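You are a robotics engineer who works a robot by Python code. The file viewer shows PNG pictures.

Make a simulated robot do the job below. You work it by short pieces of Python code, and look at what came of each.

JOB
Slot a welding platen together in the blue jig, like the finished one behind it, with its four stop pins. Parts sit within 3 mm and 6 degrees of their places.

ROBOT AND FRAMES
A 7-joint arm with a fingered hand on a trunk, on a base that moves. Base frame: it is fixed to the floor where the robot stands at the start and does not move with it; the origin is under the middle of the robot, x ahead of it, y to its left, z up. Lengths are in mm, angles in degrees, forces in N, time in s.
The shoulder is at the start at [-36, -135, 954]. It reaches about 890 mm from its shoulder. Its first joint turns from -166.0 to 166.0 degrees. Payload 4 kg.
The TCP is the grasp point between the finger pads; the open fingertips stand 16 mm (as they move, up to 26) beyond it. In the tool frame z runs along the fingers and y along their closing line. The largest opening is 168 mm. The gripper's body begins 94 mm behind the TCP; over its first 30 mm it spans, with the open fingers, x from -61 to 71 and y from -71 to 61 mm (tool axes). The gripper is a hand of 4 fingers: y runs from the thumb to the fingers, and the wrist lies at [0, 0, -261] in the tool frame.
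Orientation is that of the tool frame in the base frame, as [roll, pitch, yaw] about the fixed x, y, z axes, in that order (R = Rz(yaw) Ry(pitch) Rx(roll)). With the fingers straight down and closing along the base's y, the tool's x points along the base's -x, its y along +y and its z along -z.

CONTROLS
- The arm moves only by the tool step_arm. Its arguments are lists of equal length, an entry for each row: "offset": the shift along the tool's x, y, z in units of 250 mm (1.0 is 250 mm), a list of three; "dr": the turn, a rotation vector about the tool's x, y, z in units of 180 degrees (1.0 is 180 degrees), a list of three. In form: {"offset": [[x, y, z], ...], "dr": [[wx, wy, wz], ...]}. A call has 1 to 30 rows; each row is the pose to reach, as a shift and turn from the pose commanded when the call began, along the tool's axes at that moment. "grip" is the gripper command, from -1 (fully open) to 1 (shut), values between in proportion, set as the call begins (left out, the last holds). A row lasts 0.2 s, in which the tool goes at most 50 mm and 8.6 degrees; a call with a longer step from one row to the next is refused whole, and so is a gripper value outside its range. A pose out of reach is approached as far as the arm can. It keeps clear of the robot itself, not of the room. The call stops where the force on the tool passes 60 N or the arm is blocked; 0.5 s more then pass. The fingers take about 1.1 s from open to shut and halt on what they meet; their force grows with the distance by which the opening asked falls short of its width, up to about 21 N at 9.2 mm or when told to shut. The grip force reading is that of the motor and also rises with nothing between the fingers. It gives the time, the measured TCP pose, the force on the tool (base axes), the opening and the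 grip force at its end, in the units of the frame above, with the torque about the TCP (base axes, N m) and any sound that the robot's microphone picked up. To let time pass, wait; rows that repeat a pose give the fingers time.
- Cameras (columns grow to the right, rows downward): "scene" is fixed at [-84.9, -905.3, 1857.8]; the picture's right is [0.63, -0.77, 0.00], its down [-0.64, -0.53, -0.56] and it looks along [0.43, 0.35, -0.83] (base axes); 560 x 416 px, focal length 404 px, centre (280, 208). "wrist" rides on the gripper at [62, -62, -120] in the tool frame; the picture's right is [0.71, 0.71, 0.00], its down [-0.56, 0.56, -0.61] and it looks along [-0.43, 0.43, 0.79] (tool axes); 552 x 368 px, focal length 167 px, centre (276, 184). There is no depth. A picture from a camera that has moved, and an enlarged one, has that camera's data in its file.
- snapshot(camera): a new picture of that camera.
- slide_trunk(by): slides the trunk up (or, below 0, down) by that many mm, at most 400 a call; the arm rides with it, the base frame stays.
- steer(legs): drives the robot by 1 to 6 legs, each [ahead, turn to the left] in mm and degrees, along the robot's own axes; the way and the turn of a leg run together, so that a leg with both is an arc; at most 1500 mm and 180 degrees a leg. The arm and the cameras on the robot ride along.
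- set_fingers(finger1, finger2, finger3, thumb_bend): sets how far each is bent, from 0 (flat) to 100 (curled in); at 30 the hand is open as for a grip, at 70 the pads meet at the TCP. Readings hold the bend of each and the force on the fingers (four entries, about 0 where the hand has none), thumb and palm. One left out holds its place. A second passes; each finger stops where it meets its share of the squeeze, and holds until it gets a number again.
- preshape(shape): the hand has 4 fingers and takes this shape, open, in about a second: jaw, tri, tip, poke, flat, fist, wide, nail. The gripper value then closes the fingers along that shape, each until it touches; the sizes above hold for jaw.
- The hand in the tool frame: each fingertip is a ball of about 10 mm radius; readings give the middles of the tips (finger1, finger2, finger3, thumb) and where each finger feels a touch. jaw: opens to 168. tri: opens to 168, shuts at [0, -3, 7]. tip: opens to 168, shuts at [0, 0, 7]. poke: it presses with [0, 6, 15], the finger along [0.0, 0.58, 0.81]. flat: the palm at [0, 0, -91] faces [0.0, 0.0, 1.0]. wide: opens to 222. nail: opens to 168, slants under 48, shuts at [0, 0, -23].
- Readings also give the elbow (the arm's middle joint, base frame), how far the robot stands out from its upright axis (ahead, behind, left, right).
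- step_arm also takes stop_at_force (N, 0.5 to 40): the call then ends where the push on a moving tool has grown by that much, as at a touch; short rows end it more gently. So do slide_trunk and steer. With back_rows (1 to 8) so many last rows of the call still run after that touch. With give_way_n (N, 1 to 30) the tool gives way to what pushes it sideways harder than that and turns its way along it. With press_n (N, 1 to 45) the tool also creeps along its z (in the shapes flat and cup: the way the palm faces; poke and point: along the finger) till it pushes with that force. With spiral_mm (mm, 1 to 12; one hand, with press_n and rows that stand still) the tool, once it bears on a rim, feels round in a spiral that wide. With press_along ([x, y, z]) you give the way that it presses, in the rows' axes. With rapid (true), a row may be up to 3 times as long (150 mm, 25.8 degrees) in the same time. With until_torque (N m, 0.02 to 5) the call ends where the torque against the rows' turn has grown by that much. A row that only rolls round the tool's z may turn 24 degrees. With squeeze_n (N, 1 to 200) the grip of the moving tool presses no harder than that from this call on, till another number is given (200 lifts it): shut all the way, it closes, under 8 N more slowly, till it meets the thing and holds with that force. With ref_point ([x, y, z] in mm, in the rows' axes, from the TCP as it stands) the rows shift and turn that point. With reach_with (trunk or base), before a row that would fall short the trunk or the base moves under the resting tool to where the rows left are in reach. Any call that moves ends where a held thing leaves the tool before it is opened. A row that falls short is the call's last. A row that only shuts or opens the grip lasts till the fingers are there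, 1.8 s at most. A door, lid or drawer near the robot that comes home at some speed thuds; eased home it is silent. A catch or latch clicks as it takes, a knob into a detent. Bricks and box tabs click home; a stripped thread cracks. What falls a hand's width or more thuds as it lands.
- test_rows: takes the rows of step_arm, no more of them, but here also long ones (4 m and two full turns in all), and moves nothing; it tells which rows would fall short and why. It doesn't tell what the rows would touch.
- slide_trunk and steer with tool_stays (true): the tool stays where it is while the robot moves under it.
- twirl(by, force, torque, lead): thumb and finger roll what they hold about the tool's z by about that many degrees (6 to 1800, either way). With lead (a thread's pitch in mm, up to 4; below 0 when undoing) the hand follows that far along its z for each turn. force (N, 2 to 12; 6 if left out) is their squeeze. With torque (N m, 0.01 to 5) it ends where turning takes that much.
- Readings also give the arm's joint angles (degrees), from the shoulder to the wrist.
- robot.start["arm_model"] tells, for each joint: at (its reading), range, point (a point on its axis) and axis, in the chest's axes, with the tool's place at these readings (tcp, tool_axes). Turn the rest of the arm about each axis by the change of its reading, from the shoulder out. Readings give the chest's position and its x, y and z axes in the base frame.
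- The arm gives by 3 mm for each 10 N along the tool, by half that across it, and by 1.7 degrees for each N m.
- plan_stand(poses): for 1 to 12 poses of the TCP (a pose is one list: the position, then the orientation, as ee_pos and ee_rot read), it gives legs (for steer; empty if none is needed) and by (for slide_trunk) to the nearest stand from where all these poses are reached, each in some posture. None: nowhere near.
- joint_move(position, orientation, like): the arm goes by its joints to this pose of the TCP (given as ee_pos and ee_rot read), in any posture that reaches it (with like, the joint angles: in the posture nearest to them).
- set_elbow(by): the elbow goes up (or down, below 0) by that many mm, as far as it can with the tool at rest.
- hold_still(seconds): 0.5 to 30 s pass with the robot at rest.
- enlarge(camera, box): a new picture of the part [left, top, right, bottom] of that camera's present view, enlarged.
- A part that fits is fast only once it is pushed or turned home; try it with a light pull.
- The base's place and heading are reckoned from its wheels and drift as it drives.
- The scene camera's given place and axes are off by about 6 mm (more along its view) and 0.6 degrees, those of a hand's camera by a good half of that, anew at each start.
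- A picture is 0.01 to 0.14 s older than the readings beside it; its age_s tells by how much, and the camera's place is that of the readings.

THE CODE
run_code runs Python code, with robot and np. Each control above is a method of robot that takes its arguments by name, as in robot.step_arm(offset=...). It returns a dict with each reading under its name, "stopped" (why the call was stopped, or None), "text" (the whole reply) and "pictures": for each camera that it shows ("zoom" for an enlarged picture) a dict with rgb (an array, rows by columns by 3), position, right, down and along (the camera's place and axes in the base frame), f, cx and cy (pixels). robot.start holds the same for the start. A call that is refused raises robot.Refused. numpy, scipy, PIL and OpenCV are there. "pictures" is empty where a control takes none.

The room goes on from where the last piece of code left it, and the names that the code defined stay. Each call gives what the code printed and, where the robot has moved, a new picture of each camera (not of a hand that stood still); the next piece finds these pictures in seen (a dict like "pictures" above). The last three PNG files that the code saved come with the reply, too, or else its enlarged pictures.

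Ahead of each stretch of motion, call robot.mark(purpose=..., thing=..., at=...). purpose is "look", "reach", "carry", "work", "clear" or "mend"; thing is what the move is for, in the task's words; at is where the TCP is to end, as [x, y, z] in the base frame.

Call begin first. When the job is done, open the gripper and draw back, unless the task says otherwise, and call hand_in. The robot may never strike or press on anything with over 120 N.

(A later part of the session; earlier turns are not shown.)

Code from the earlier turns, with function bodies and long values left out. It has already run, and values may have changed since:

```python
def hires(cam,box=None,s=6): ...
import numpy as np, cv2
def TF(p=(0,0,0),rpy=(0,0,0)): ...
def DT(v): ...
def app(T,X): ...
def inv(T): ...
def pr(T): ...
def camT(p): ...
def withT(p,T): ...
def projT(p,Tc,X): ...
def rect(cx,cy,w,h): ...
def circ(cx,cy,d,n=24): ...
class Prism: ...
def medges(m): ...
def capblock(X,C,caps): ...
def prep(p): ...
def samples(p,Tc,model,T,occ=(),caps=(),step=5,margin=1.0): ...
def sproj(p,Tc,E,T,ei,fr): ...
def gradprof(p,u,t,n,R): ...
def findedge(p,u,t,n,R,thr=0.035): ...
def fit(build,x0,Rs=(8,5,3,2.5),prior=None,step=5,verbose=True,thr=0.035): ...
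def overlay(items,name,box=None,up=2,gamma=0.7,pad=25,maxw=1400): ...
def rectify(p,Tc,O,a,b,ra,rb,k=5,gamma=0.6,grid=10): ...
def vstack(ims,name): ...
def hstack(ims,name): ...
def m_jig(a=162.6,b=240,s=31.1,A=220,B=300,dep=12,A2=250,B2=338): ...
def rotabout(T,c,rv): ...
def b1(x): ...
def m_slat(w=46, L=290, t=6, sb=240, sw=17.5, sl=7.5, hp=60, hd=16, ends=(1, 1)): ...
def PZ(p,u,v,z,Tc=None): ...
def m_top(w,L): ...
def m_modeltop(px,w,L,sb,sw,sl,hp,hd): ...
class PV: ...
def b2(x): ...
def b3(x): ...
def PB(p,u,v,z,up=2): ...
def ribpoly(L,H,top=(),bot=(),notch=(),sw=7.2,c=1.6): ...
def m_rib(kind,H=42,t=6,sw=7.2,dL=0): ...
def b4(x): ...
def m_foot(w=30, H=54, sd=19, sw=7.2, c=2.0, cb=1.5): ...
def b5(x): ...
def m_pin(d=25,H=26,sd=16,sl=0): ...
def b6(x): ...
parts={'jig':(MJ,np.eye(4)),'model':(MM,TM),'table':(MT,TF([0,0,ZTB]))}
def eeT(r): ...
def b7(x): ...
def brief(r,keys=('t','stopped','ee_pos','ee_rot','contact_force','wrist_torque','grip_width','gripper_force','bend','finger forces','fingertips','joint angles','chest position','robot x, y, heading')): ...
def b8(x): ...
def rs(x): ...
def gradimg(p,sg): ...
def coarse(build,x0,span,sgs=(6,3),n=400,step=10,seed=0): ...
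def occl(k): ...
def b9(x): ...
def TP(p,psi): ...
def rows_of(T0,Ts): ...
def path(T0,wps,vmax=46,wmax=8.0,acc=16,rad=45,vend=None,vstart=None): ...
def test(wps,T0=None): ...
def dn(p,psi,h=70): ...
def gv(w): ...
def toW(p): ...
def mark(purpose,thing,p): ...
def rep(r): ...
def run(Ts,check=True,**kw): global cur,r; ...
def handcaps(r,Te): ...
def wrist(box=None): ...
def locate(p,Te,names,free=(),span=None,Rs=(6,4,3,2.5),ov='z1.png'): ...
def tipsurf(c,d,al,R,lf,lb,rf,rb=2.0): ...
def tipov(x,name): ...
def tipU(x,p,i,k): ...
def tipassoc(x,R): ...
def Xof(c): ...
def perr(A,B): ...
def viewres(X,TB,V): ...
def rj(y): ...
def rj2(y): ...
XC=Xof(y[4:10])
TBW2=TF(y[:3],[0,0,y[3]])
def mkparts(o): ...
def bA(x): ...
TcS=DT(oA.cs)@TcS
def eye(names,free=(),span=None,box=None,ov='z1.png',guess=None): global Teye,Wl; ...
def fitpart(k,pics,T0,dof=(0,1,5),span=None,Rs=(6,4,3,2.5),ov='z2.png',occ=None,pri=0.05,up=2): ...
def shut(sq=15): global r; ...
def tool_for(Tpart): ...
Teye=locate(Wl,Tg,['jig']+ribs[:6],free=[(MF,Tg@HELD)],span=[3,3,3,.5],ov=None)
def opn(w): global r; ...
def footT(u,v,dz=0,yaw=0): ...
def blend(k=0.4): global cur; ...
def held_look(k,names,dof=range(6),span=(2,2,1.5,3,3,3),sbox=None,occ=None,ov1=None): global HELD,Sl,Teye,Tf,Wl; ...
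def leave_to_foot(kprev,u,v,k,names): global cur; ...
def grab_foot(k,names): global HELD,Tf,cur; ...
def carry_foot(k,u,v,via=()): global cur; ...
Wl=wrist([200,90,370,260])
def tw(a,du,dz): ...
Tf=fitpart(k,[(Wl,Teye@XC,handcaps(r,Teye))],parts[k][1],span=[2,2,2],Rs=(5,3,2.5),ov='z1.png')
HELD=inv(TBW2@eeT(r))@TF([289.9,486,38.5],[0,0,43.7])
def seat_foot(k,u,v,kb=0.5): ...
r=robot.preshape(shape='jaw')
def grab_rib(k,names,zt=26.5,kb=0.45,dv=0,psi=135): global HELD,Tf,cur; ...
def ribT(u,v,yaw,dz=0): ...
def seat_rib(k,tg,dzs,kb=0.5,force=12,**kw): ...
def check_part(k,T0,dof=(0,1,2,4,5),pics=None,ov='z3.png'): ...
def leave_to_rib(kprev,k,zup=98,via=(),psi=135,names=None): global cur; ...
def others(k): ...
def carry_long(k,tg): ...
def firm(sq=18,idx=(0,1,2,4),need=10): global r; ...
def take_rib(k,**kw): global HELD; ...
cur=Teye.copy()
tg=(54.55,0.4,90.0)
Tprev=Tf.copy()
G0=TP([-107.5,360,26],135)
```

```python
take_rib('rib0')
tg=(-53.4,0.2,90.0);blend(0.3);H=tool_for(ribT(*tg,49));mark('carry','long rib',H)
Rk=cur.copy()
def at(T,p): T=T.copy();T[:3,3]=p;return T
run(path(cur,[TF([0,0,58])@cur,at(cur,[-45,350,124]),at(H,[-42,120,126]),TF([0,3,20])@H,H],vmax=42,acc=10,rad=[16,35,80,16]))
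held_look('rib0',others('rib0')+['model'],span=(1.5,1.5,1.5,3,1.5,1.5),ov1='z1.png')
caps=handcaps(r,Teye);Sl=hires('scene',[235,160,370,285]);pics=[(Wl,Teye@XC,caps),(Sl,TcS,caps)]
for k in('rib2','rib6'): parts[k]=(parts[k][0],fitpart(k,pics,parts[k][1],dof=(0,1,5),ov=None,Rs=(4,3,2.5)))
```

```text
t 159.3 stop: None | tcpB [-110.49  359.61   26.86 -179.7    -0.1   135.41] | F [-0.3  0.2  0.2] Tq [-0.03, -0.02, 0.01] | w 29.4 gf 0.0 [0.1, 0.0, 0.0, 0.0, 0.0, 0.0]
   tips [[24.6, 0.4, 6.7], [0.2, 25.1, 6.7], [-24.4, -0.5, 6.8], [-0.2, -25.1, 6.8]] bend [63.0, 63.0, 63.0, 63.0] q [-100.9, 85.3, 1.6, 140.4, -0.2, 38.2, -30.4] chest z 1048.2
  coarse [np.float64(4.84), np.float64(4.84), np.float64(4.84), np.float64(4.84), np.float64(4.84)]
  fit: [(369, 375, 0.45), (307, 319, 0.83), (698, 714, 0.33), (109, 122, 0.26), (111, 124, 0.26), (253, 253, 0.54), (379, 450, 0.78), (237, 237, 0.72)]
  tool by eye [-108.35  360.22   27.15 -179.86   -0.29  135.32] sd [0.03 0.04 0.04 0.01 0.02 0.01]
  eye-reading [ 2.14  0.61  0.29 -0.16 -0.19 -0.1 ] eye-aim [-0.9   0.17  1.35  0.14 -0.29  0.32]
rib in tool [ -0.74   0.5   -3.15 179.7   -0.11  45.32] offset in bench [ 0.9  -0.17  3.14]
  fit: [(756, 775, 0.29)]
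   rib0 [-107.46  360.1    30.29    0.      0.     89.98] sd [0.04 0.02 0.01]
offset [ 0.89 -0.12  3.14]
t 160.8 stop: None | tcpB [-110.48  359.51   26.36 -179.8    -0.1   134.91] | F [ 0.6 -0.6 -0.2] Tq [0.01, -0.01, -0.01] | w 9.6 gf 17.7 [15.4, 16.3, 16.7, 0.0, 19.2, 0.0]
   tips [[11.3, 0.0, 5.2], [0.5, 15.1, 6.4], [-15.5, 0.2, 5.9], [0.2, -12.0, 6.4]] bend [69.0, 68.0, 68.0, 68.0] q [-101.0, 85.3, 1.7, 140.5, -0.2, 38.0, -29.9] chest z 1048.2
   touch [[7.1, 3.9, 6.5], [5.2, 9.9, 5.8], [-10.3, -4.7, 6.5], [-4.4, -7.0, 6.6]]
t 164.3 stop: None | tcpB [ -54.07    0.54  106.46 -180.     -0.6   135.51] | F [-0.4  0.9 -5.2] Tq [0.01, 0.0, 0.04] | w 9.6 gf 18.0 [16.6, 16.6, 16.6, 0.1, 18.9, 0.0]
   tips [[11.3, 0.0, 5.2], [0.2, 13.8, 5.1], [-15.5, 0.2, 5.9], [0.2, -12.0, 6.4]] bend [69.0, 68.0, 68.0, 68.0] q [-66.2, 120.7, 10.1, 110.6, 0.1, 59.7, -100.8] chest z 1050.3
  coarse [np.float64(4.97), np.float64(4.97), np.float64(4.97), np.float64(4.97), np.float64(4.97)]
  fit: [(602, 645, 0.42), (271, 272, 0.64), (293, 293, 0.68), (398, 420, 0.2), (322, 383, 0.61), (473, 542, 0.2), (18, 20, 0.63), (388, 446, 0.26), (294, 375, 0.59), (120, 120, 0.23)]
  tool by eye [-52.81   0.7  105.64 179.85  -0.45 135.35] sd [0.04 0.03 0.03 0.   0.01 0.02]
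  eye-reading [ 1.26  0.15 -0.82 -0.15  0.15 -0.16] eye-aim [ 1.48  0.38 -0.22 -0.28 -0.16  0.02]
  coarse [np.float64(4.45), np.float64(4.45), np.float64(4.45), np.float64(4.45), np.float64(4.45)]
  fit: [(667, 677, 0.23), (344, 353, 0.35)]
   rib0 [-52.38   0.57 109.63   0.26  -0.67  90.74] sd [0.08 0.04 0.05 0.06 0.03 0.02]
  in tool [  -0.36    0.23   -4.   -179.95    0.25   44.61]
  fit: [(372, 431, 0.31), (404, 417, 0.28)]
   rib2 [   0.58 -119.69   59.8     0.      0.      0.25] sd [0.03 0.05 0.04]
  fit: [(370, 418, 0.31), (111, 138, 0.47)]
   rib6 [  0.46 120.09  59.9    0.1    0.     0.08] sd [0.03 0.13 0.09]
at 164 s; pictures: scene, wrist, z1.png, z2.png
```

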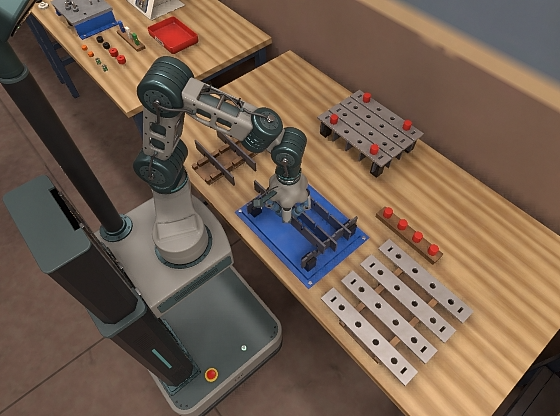

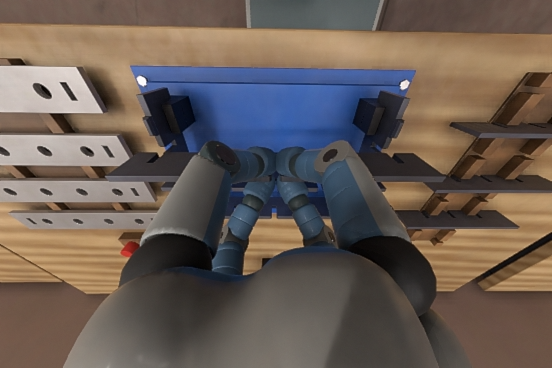

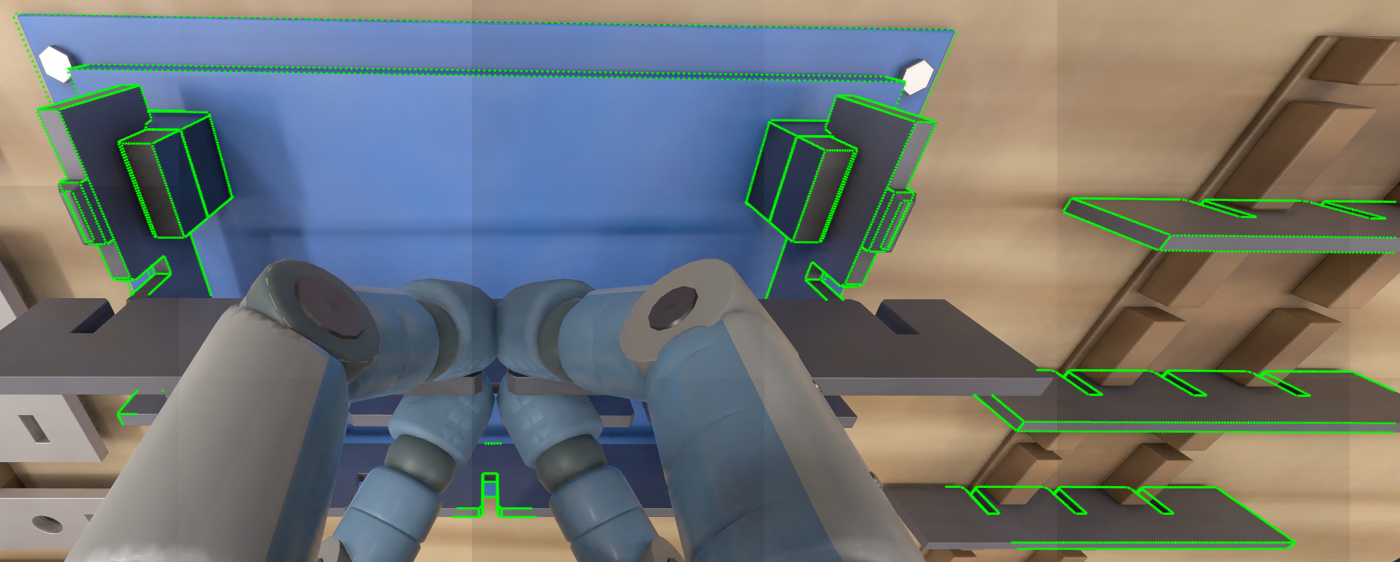

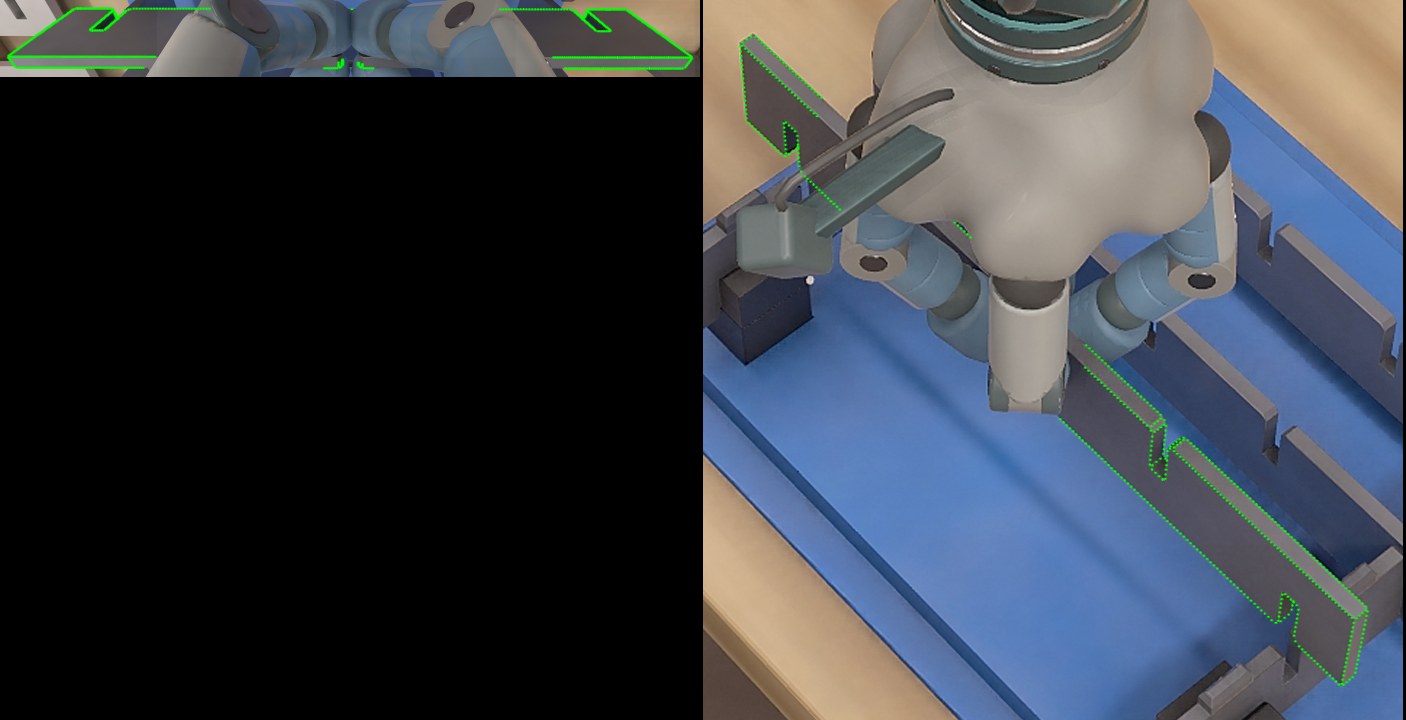

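```python
tg=(-53.4,0.15,90.03)
seat_rib('rib0',tg,(46,41,36,31,26,22,18,13,8,3.5,-1.2),kb=0.6,force=18)
held_look('rib0',others('rib0')+['model'],span=(1.5,1.5,1.5,3,1.5,1.5))
```

```text
t 167.0 stop: None | tcpB [ -56.09   -0.12   56.06 -179.6     0.4   134.71] | F [ 0.   1.  -2.6] Tq [0.02, -0.02, 0.03] | w 10.0 gf 18.2 [18.6, 18.1, 18.7, 0.1, 20.6, 0.1]
   tips [[12.5, 0.1, 5.2], [0.2, 13.8, 5.1], [-14.2, 0.9, 5.6], [0.2, -12.0, 6.4]] bend [69.0, 68.0, 68.0, 68.0] q [-66.8, 121.1, 14.8, 115.6, 0.5, 49.1, -100.2] chest z 1050.4
   rib by reading [-55.67  -0.18  60.06   0.06   0.32  90.1 ]
  coarse [np.float64(4.94), np.float64(4.94), np.float64(4.94), np.float64(4.94), np.float64(4.94)]
  fit: [(623, 660, 0.8), (326, 327, 0.69), (327, 328, 0.51), (213, 213, 0.24), (308, 421, 0.32), (400, 463, 0.23), (144, 144, 0.5), (399, 477, 0.27), (337, 410, 0.44), (172, 182, 0.4)]
  tool by eye [ -54.16   -0.2    55.71 -179.63    0.46  134.58] sd [0.02 0.02 0.02 0.   0.01 0.02]
  eye-reading [ 1.93 -0.08 -0.35 -0.03  0.06 -0.13] eye-aim [-0.34 -0.44  0.91  0.23  0.25 -0.06]
  coarse [np.float64(4.56), np.float64(4.55), np.float64(4.55), np.float64(4.55), np.float64(4.55)]
  fit: [(483, 493, 0.22), (276, 282, 0.18)]
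   rib0 [-53.85  -0.33  59.94  -0.04  -0.03  90.02] sd [0.08 0.04 0.06 0.08 0.03 0.02]
  in tool [  -0.34    0.11   -4.23 -179.98    0.62   44.56]
at 167 s; pictures: scene, wrist, z2.png
```

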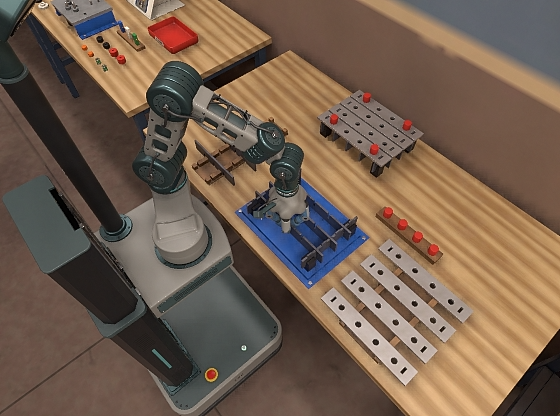

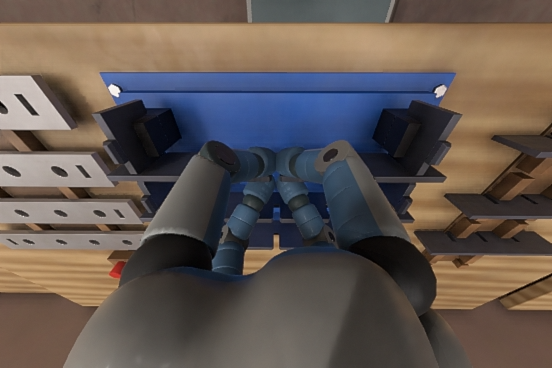

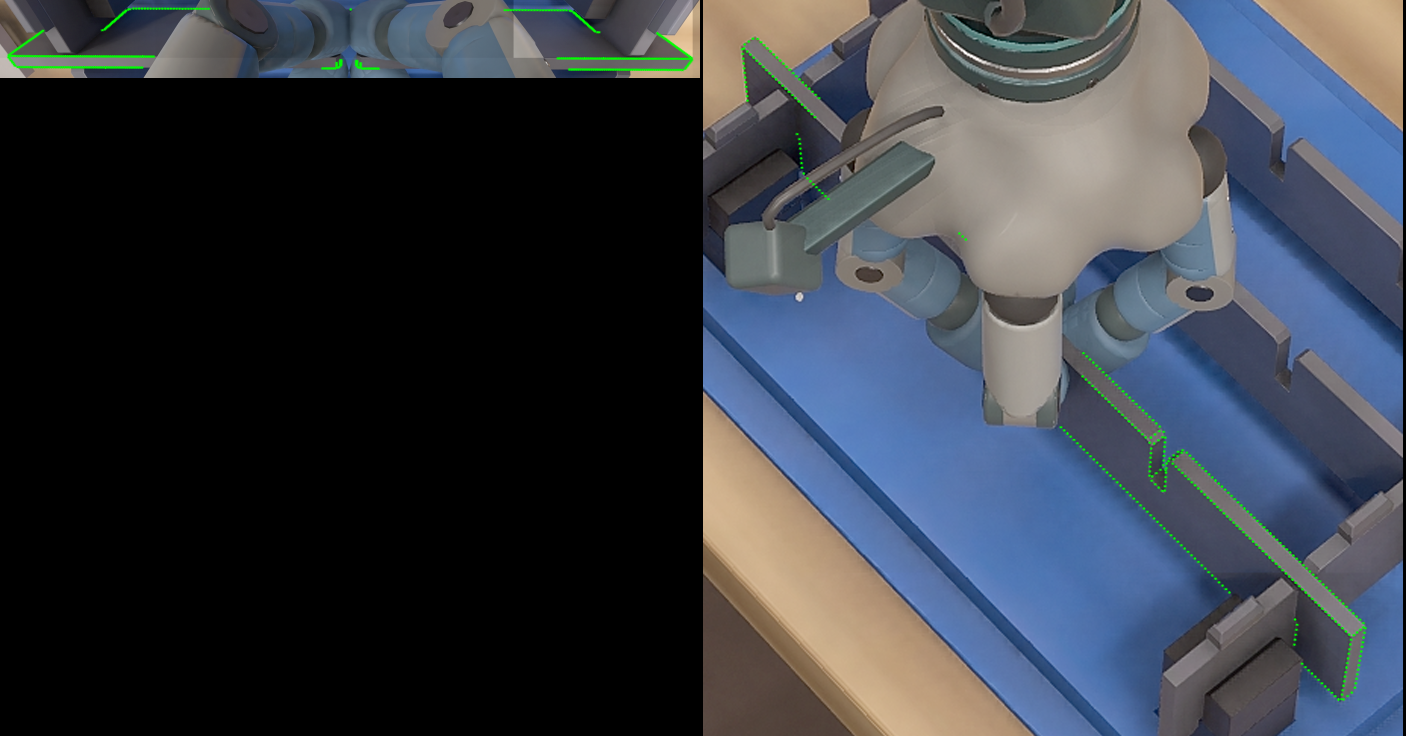

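```python
blend(0.3);Tprev=Tf.copy()
leave_to_rib('rib0','rib3',zup=100)
parts['rib0']=(parts['rib0'][0],Tprev)
Sl=hires('scene',[235,160,370,285]);caps=handcaps(r,Teye)
for k in('rib0','rib4','rib7','rib2','rib6'): parts[k]=(parts[k][0],fitpart(k,[(Sl,TcS,caps)],parts[k][1],dof=(0,1,5),ov=None,Rs=(4,3,2.5)))
overlay([(Sl,TcS,*parts[k],occl(k),[]) for k in('rib0','rib4','rib7','rib2','rib6')],'z3.png')
```

```text
t 168.2 stop: None | tcpB [ -56.31   -0.57   54.26 -179.5     0.4   134.71] | F [ 0.2  0.7 -0.8] Tq [-0.01, 0.03, -0.03] | w 31.9 gf 0.1 [0.1, 0.0, 0.0, 0.0, 0.0, 0.0]
   tips [[24.7, 0.3, 7.2], [-0.3, 25.3, 6.6], [-24.0, 0.4, 5.7], [-0.2, -24.7, 6.2]] bend [63.0, 63.0, 63.0, 62.0] q [-66.8, 121.2, 15.0, 115.6, 0.6, 48.9, -100.3] chest z 1050.3
t 171.1 stop: None | tcpB [  21.97  360.69   60.46 -180.      0.2   134.91] | F [ 0.7 -0.2  1. ] Tq [0.01, 0.0, 0.0] | w 31.6 gf 0.1 [0.0, 0.0, 0.0, 0.0, 0.0, 0.0]
   tips [[24.7, 0.0, 6.7], [-0.3, 25.3, 6.6], [-24.0, 0.4, 5.7], [-0.2, -24.7, 6.2]] bend [63.0, 63.0, 63.0, 62.0] q [-89.5, 78.2, 14.1, 115.1, 0.1, 50.8, -34.6] chest z 1049.0
  coarse [np.float64(5.49), np.float64(5.49), np.float64(5.48), np.float64(5.48), np.float64(5.48)]
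  fit: [(464, 464, 0.69), (7, 8, 0.95), (218, 222, 0.9), (14, 14, 0.57), (356, 356, 0.71), (85, 85, 0.56), (185, 185, 0.46), (128, 128, 0.18), (373, 456, 0.45), (300, 306, 0.32)]
  tool by eye [ 23.63 360.6   61.12 179.98   0.11 134.96] sd [0.04 0.04 0.06 0.01 0.02 0.02]
  eye-reading [ 1.66 -0.09  0.66 -0.02 -0.09  0.05] eye-aim [-3.85  0.55 -0.88 -0.02  0.11 -0.04]
  fit: [(498, 498, 0.12)]
   rib0 [-53.95  -0.36  59.94  -0.04  -0.03  90.03] sd [0.14 0.06 0.04]
  fit: [(501, 501, 0.1)]
   rib4 [ 0.76  0.52 59.8  -0.06 -0.03 90.03] sd [0.13 0.06 0.04]
  fit: [(492, 493, 0.11)]
   rib7 [54.86  0.28 59.75  0.02 -0.06 90.04] sd [0.13 0.06 0.04]
  fit: [(428, 436, 0.27)]
   rib2 [   0.68 -119.65   59.8     0.      0.      0.21] sd [0.15 0.07 0.06]
  fit: [(399, 401, 0.37)]
   rib6 [  0.59 120.32  59.9    0.1    0.     0.13] sd [0.15 0.09 0.08]
at 171 s; pictures: scene, wrist, z1.png, z3.png
```

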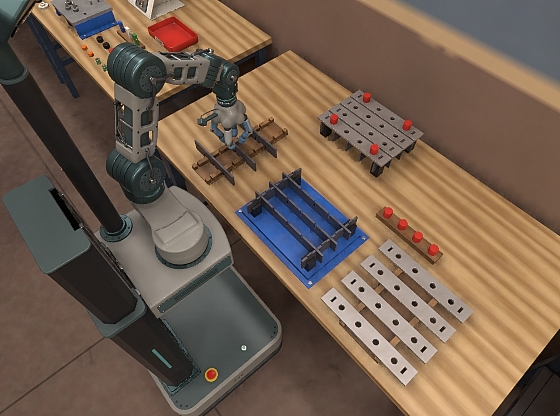

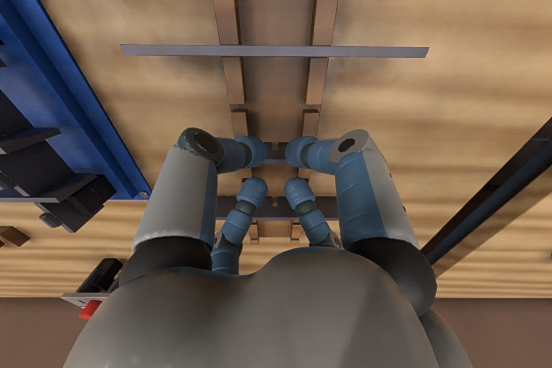

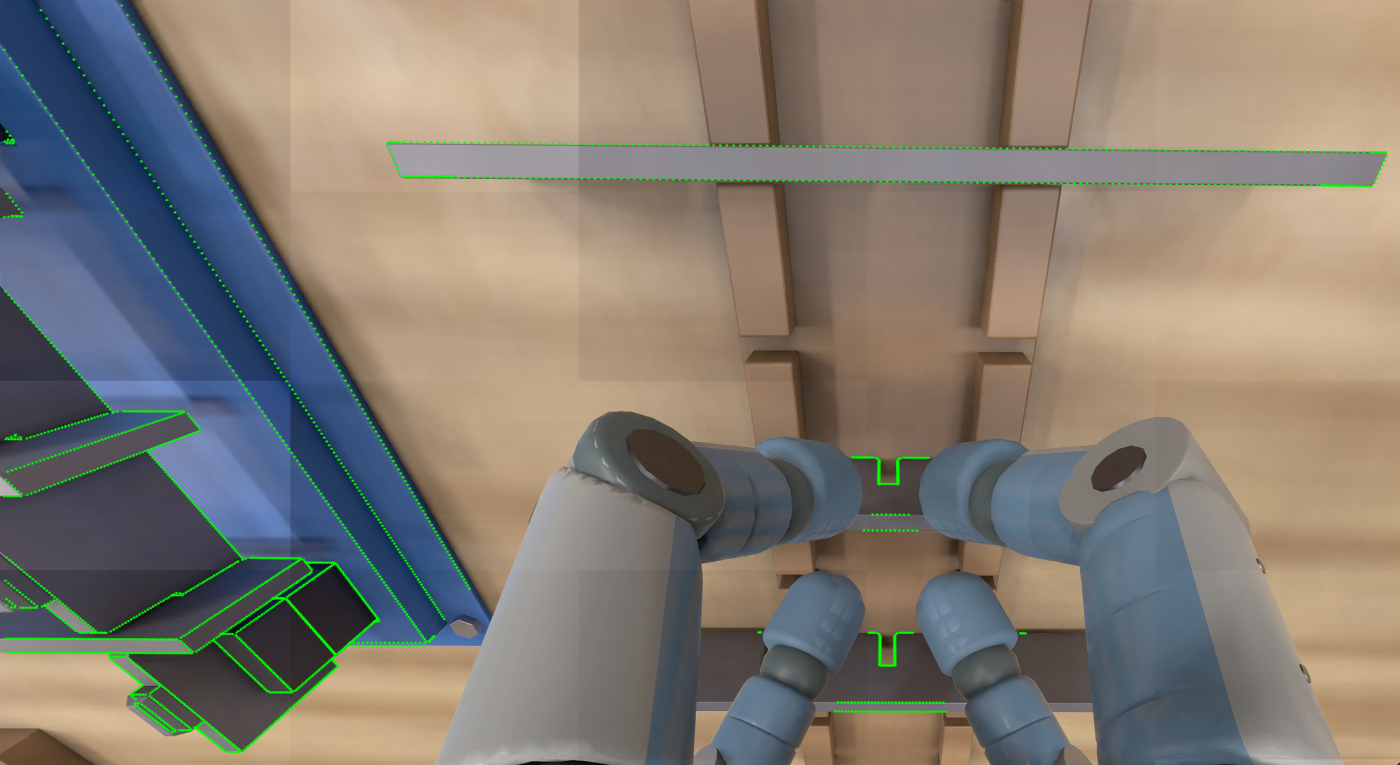

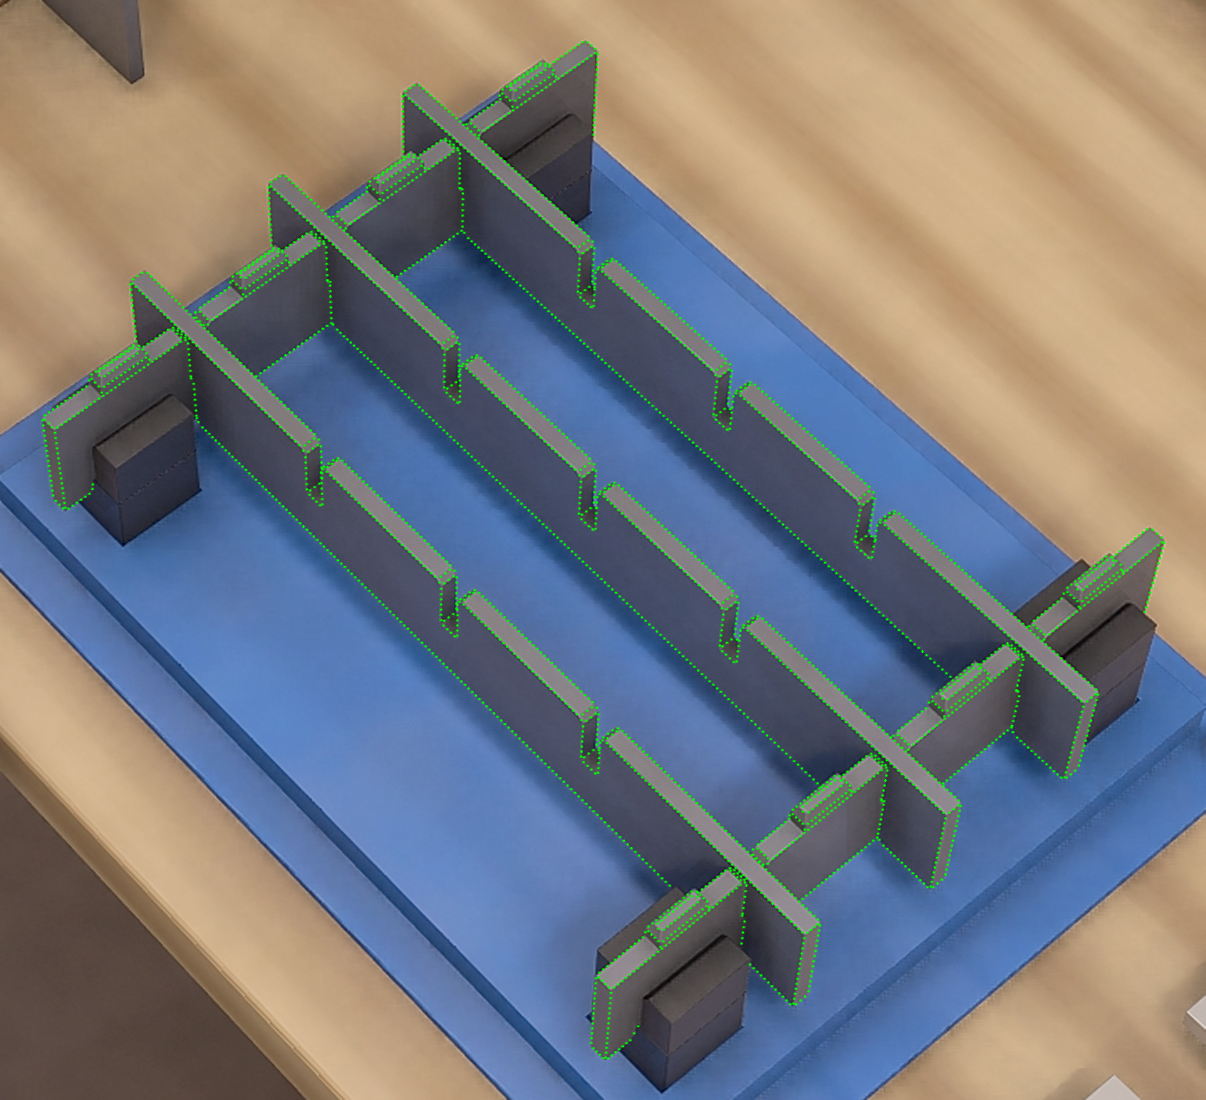

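```python
def carry_cross(k,tg,pre=None):
    blend(0.3);H=tool_for(ribT(*tg,49));mark('carry','cross rib',H)
    d=cur[:2,3]-H[:2,3];d/=np.linalg.norm(d)
    wps=(pre or [TF([0,0,100])@cur])+[TF([d[0]*14,d[1]*14,20])@H,H]
    run(path(cur,wps,vmax=42,wmax=7.5,acc=10,rad=[26]*(len(wps)-2)+[16]))
    held_look(k,others(k)+['model'],span=(1.5,1.5,1.5,3,1.5,1.5),ov1='z1.png')
take_rib('rib3',zt=27.2,kb=0.85)
tg=(0.5,0.15,0.25)
carry_cross('rib3',tg)
```

```text
t 172.1 stop: None | tcpB [  27.35  359.62   27.86 -180.      0.2   134.91] | F [0.2 0.6 0. ] Tq [-0.02, 0.05, -0.02] | w 31.6 gf 0.0 [0.1, 0.0, 0.1, 0.0, 0.0, 0.0]
   tips [[24.7, 0.0, 6.7], [-0.3, 25.3, 6.6], [-24.0, 0.4, 5.7], [-0.2, -24.7, 6.2]] bend [63.0, 63.0, 63.0, 62.0] q [-88.7, 77.7, 18.5, 116.7, 0.1, 44.7, -34.9] chest z 1049.0
  coarse [np.float64(5.6), np.float64(5.6), np.float64(5.6), np.float64(5.6), np.float64(5.6)]
  fit: [(416, 416, 0.48), (272, 272, 0.86), (714, 739, 0.49), (211, 231, 0.35), (38, 38, 1.02), (168, 168, 0.48), (196, 266, 1.34), (175, 196, 0.34)]
  tool by eye [ 28.57 359.06  28.02 179.94   0.08 134.89] sd [0.03 0.03 0.04 0.01 0.01 0.01]
  eye-reading [ 1.23 -0.55  0.16 -0.06 -0.12 -0.02] eye-aim [ 1.09 -0.99  0.82 -0.06  0.08 -0.11]
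rib in tool [   1.47   -0.08   -2.28 -179.9     0.02   44.89] offset in bench [-1.09  0.99  2.27]
  fit: [(244, 268, 0.38)]
   rib3 [ 27.51 360.16  30.29   0.     0.    89.97] sd [0.06 0.03 0.03]
offset [-1.07  1.1   2.27]
t 173.4 stop: None | tcpB [ 27.08 359.97  27.46 179.9    0.2  134.91] | F [-0.2  0.2 -1.1] Tq [0.02, -0.03, -0.02] | w 13.6 gf 18.2 [10.1, 10.2, 6.9, 0.1, 7.1, 0.0]
   tips [[13.5, 0.2, 6.0], [0.1, 13.0, 6.1], [-13.7, 0.0, 6.1], [0.0, -14.3, 4.3]] bend [68.0, 68.0, 68.0, 67.0] q [-88.7, 77.7, 18.6, 116.8, 0.0, 44.5, -34.9] chest z 1049.0
   touch [[9.5, 4.8, 5.8], [5.4, 8.4, 6.3], [-8.9, -4.8, 5.8], [-4.6, -9.6, 4.5]]
  forces [17.5, 17.1, 13.5, 0.0, 13.3, 0.0]
t 178.2 stop: None | tcpB [  -0.44   -2.29  108.66 -179.9     0.     45.21] | F [ 0.4 -0.4 -5.1] Tq [-0.02, 0.01, 0.03] | w 13.5 gf 17.8 [18.4, 18.3, 14.5, 0.1, 14.4, 0.0]
   tips [[13.4, 0.1, 5.7], [-0.4, 13.2, 5.9], [-12.7, 0.0, 5.0], [0.3, -13.4, 5.5]] bend [69.0, 69.0, 69.0, 67.0] q [-56.4, 106.0, 11.2, 108.8, 0.0, 60.0, -5.5] chest z 1049.8
  coarse [np.float64(4.91), np.float64(4.91), np.float64(4.91), np.float64(4.91), np.float64(4.91)]
  fit: [(318, 327, 0.8), (164, 164, 0.56), (163, 163, 0.63), (386, 387, 0.32), (120, 120, 0.43), (449, 451, 0.53), (103, 104, 1.98), (396, 402, 0.25), (68, 68, 0.16)]
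  tool by eye [   0.12   -2.78  107.73 -179.98    0.05   45.02] sd [0.04 0.03 0.04 0.01 0.02 0.02]
  eye-reading [ 0.56 -0.49 -0.93 -0.08  0.05 -0.19] eye-aim [ 0.71 -1.86  1.    0.07 -0.03 -0.15]
  coarse [np.float64(4.14), np.float64(4.14), np.float64(4.14), np.float64(4.14), np.float64(4.13)]
  fit: [(239, 250, 0.19), (194, 200, 0.22)]
   rib3 [  0.98  -2.24 111.08   0.09   1.38   0.09] sd [0.12 0.04 0.06 0.09 0.07 0.04]
  in tool [   0.99    0.23   -3.35 -179.89   -1.33   44.94]
at 178 s; pictures: scene, wrist, z1.png, z2.png
```

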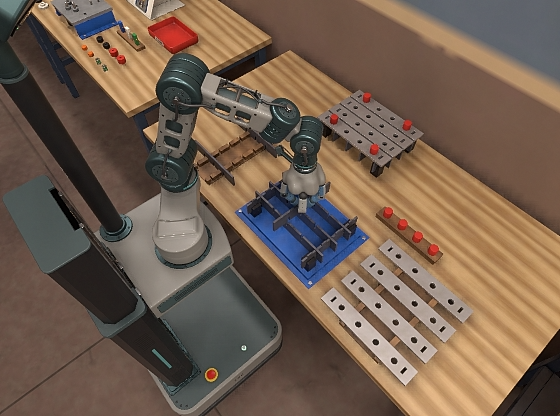

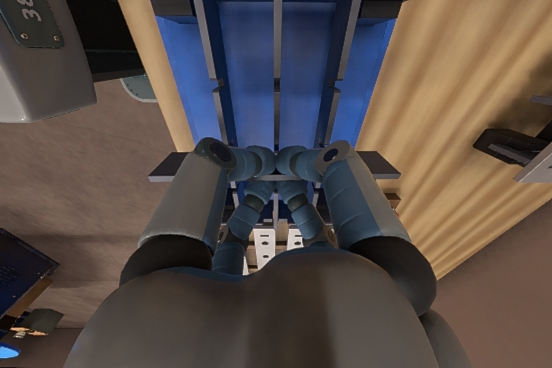

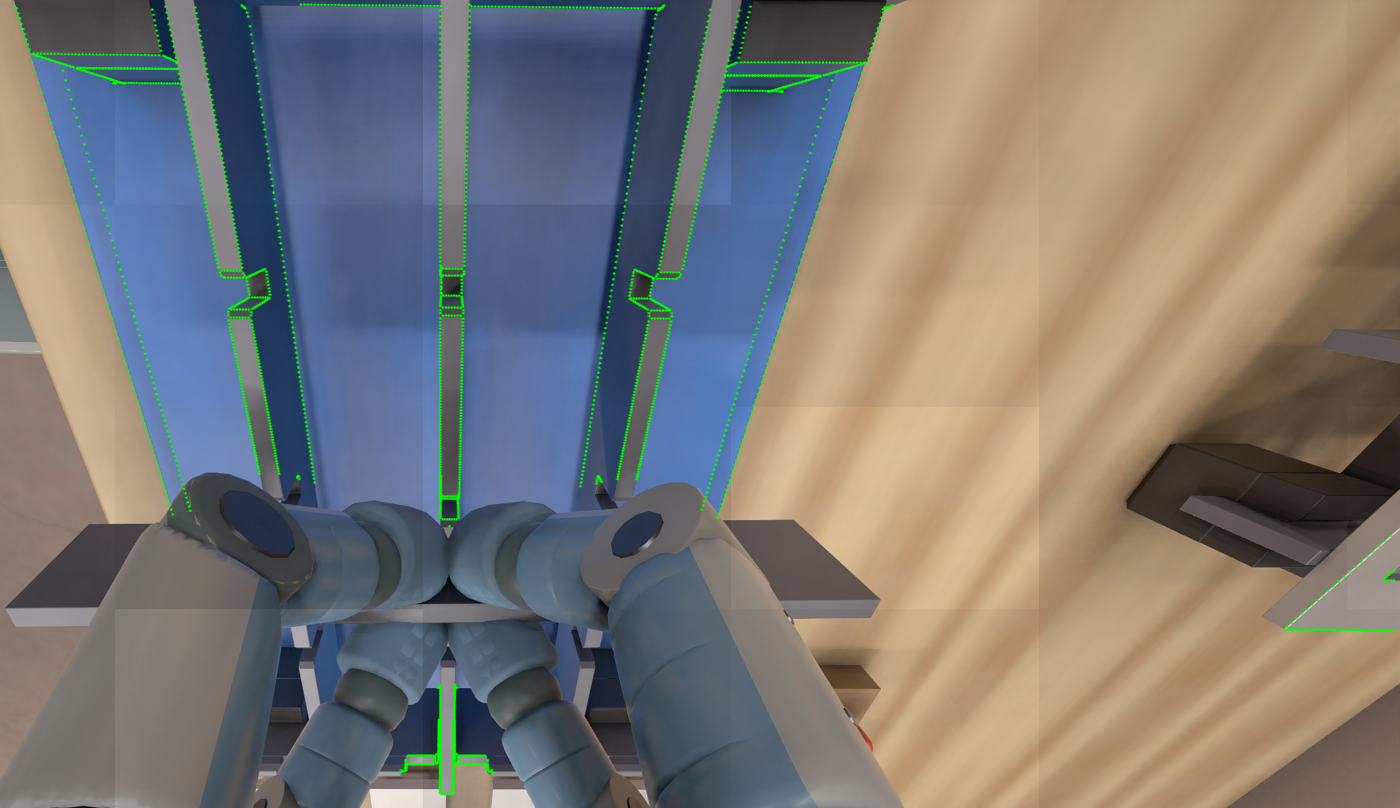

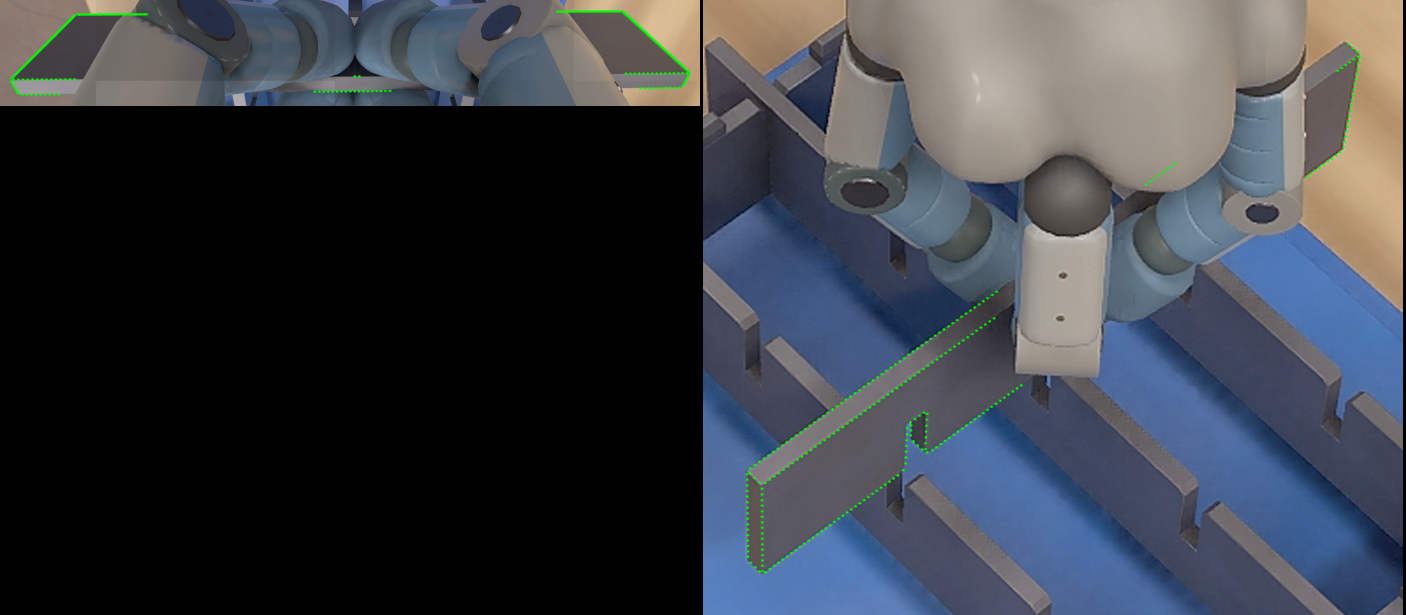

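```python
DZC=(46.5,42,37,32,27,23,19.5,17,15)
seat_rib('rib3',tg,DZC,kb=0.7,force=14)
held_look('rib3',others('rib3')+['model'],span=(1.5,1.5,1.5,3,1.5,1.5));print(r.get('touch'))
```

```text
t 180.5 stop: None | tcpB [ -1.37   0.09  71.66 179.    -0.5   45.21] | F [-0.5  0.3 -3. ] Tq [0.02, 0.01, 0.02] | w 13.3 gf 18.2 [19.4, 18.5, 15.0, 0.1, 14.6, 0.0]
   tips [[13.4, 0.1, 5.7], [-0.4, 13.2, 5.9], [-12.7, 0.0, 5.0], [0.3, -13.4, 5.5]] bend [69.0, 69.0, 69.0, 67.0] q [-57.2, 107.1, 14.0, 113.1, -1.0, 51.9, -5.1] chest z 1049.8
   rib by reading [-0.58  0.65 75.02 -0.24  0.27  0.27]
  coarse [np.float64(4.93), np.float64(4.93), np.float64(4.93), np.float64(4.93), np.float64(4.93)]
  fit: [(271, 271, 0.9), (158, 158, 0.24), (157, 157, 0.54), (315, 330, 0.46), (161, 179, 0.51), (577, 585, 0.56), (330, 341, 0.26), (4, 4, 0.61)]
  tool by eye [  0.05  -0.38  71.55 179.    -0.49  45.05] sd [0.02 0.02 0.03 0.01 0.02 0.02]
  eye-reading [ 1.43 -0.47 -0.1   0.    0.01 -0.16] eye-aim [ 0.33  0.01 -0.08  0.03  0.38 -0.14]
  coarse [np.float64(4.29), np.float64(4.29), np.float64(4.28), np.float64(4.28), np.float64(4.28)]
  fit: [(241, 250, 0.19), (172, 179, 0.23)]
   rib3 [ 0.87  0.18 74.9  -0.29  0.53  0.13] sd [0.11 0.04 0.06 0.09 0.06 0.04]
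  in tool [   1.      0.24   -3.34 -179.93   -1.58   44.91]
[[8.4, 3.7, 5.4], [4.0, 9.2, 5.5], [-8.2, -4.2, 4.8], [-5.7, -9.2, 5.0]]
at 180 s; pictures: scene, wrist, z2.png
```

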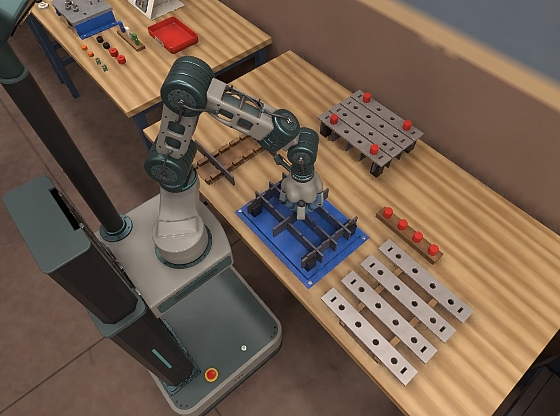

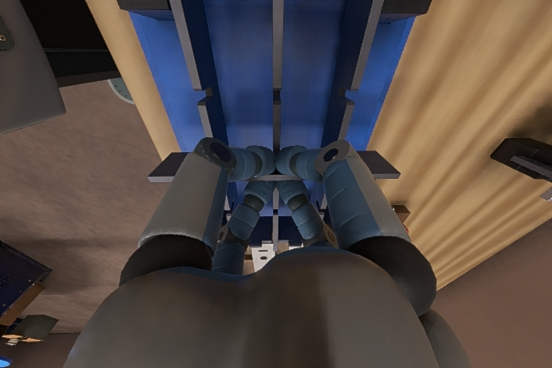

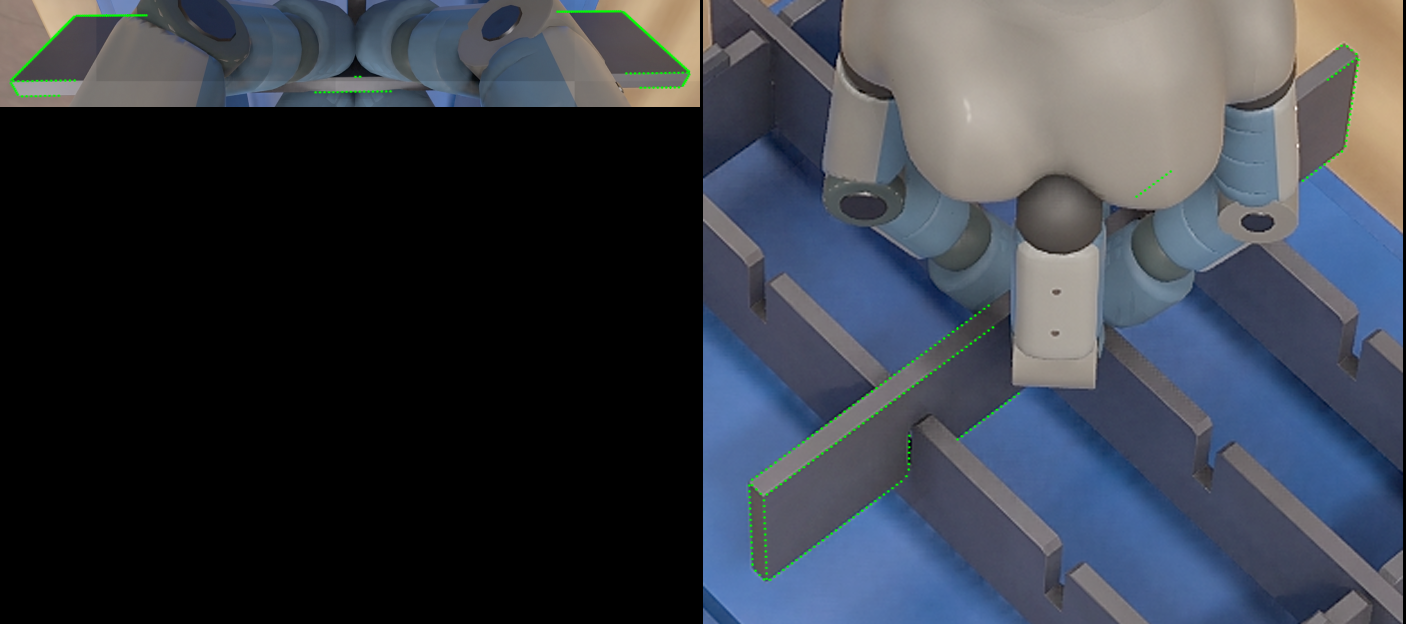

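```python
def drop_cross(k,tg):
    global HELD
    mark('clear','cross rib',cur);opn(30);print(r['text'].split('\n')[-2:])
    HELD=inv(TBW2@eeT(r))@ribT(*tg,0)
    held_look(k,others(k)+['model'],span=(1,1,5,1,2,1))
drop_cross('rib3',tg)
```

```text
t 181.7 stop: None | tcpB [ -1.28   0.1   71.56 178.9   -0.4   45.21] | F [-0.2 -0.8  0.4] Tq [0.0, 0.0, -0.01] | w 30.4 gf 0.2 [0.1, 0.0, 0.0, 0.2, 0.0, 0.1]
   tips [[24.6, -0.4, 6.8], [0.1, 24.7, 6.3], [-24.4, 0.2, 5.4], [-0.2, -23.8, 6.8]] bend [63.0, 63.0, 63.0, 63.0] q [-57.1, 107.1, 14.0, 113.1, -1.0, 51.9, -5.1] chest z 1049.8
['chest axes: [[0.982, -0.1891, 0.0], [0.1891, 0.982, -0.0001], [0.0, 0.0001, 1.0]]', 'stops so far: 2']
  coarse [np.float64(4.94), np.float64(4.94), np.float64(4.94), np.float64(4.94), np.float64(4.94)]
  fit: [(233, 249, 0.93), (158, 158, 0.3), (157, 157, 0.55), (289, 296, 0.42), (222, 263, 0.52), (737, 758, 0.55), (309, 316, 0.27), (3, 4, 0.3)]
  tool by eye [  0.2   -0.38  71.38 178.99  -0.52  45.06] sd [0.02 0.02 0.03 0.01 0.02 0.02]
  eye-reading [ 1.48 -0.48 -0.18  0.09 -0.12 -0.15] eye-aim [ 0.48  0.01 -0.25  0.01  0.35 -0.14]
  coarse [np.float64(4.07), np.float64(4.07), np.float64(4.07), np.float64(4.07), np.float64(4.07)]
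  fit: [(139, 161, 0.31), (167, 173, 0.15)]
   rib3 [ 0.54  0.11 60.03  0.08  0.03  0.21] sd [0.09 0.07 0.11 0.17 0.1  0.04]
  in tool [   0.48   -0.31   11.35 -179.57   -1.11   44.84]
at 182 s; pictures: scene, wrist, z2.png
```

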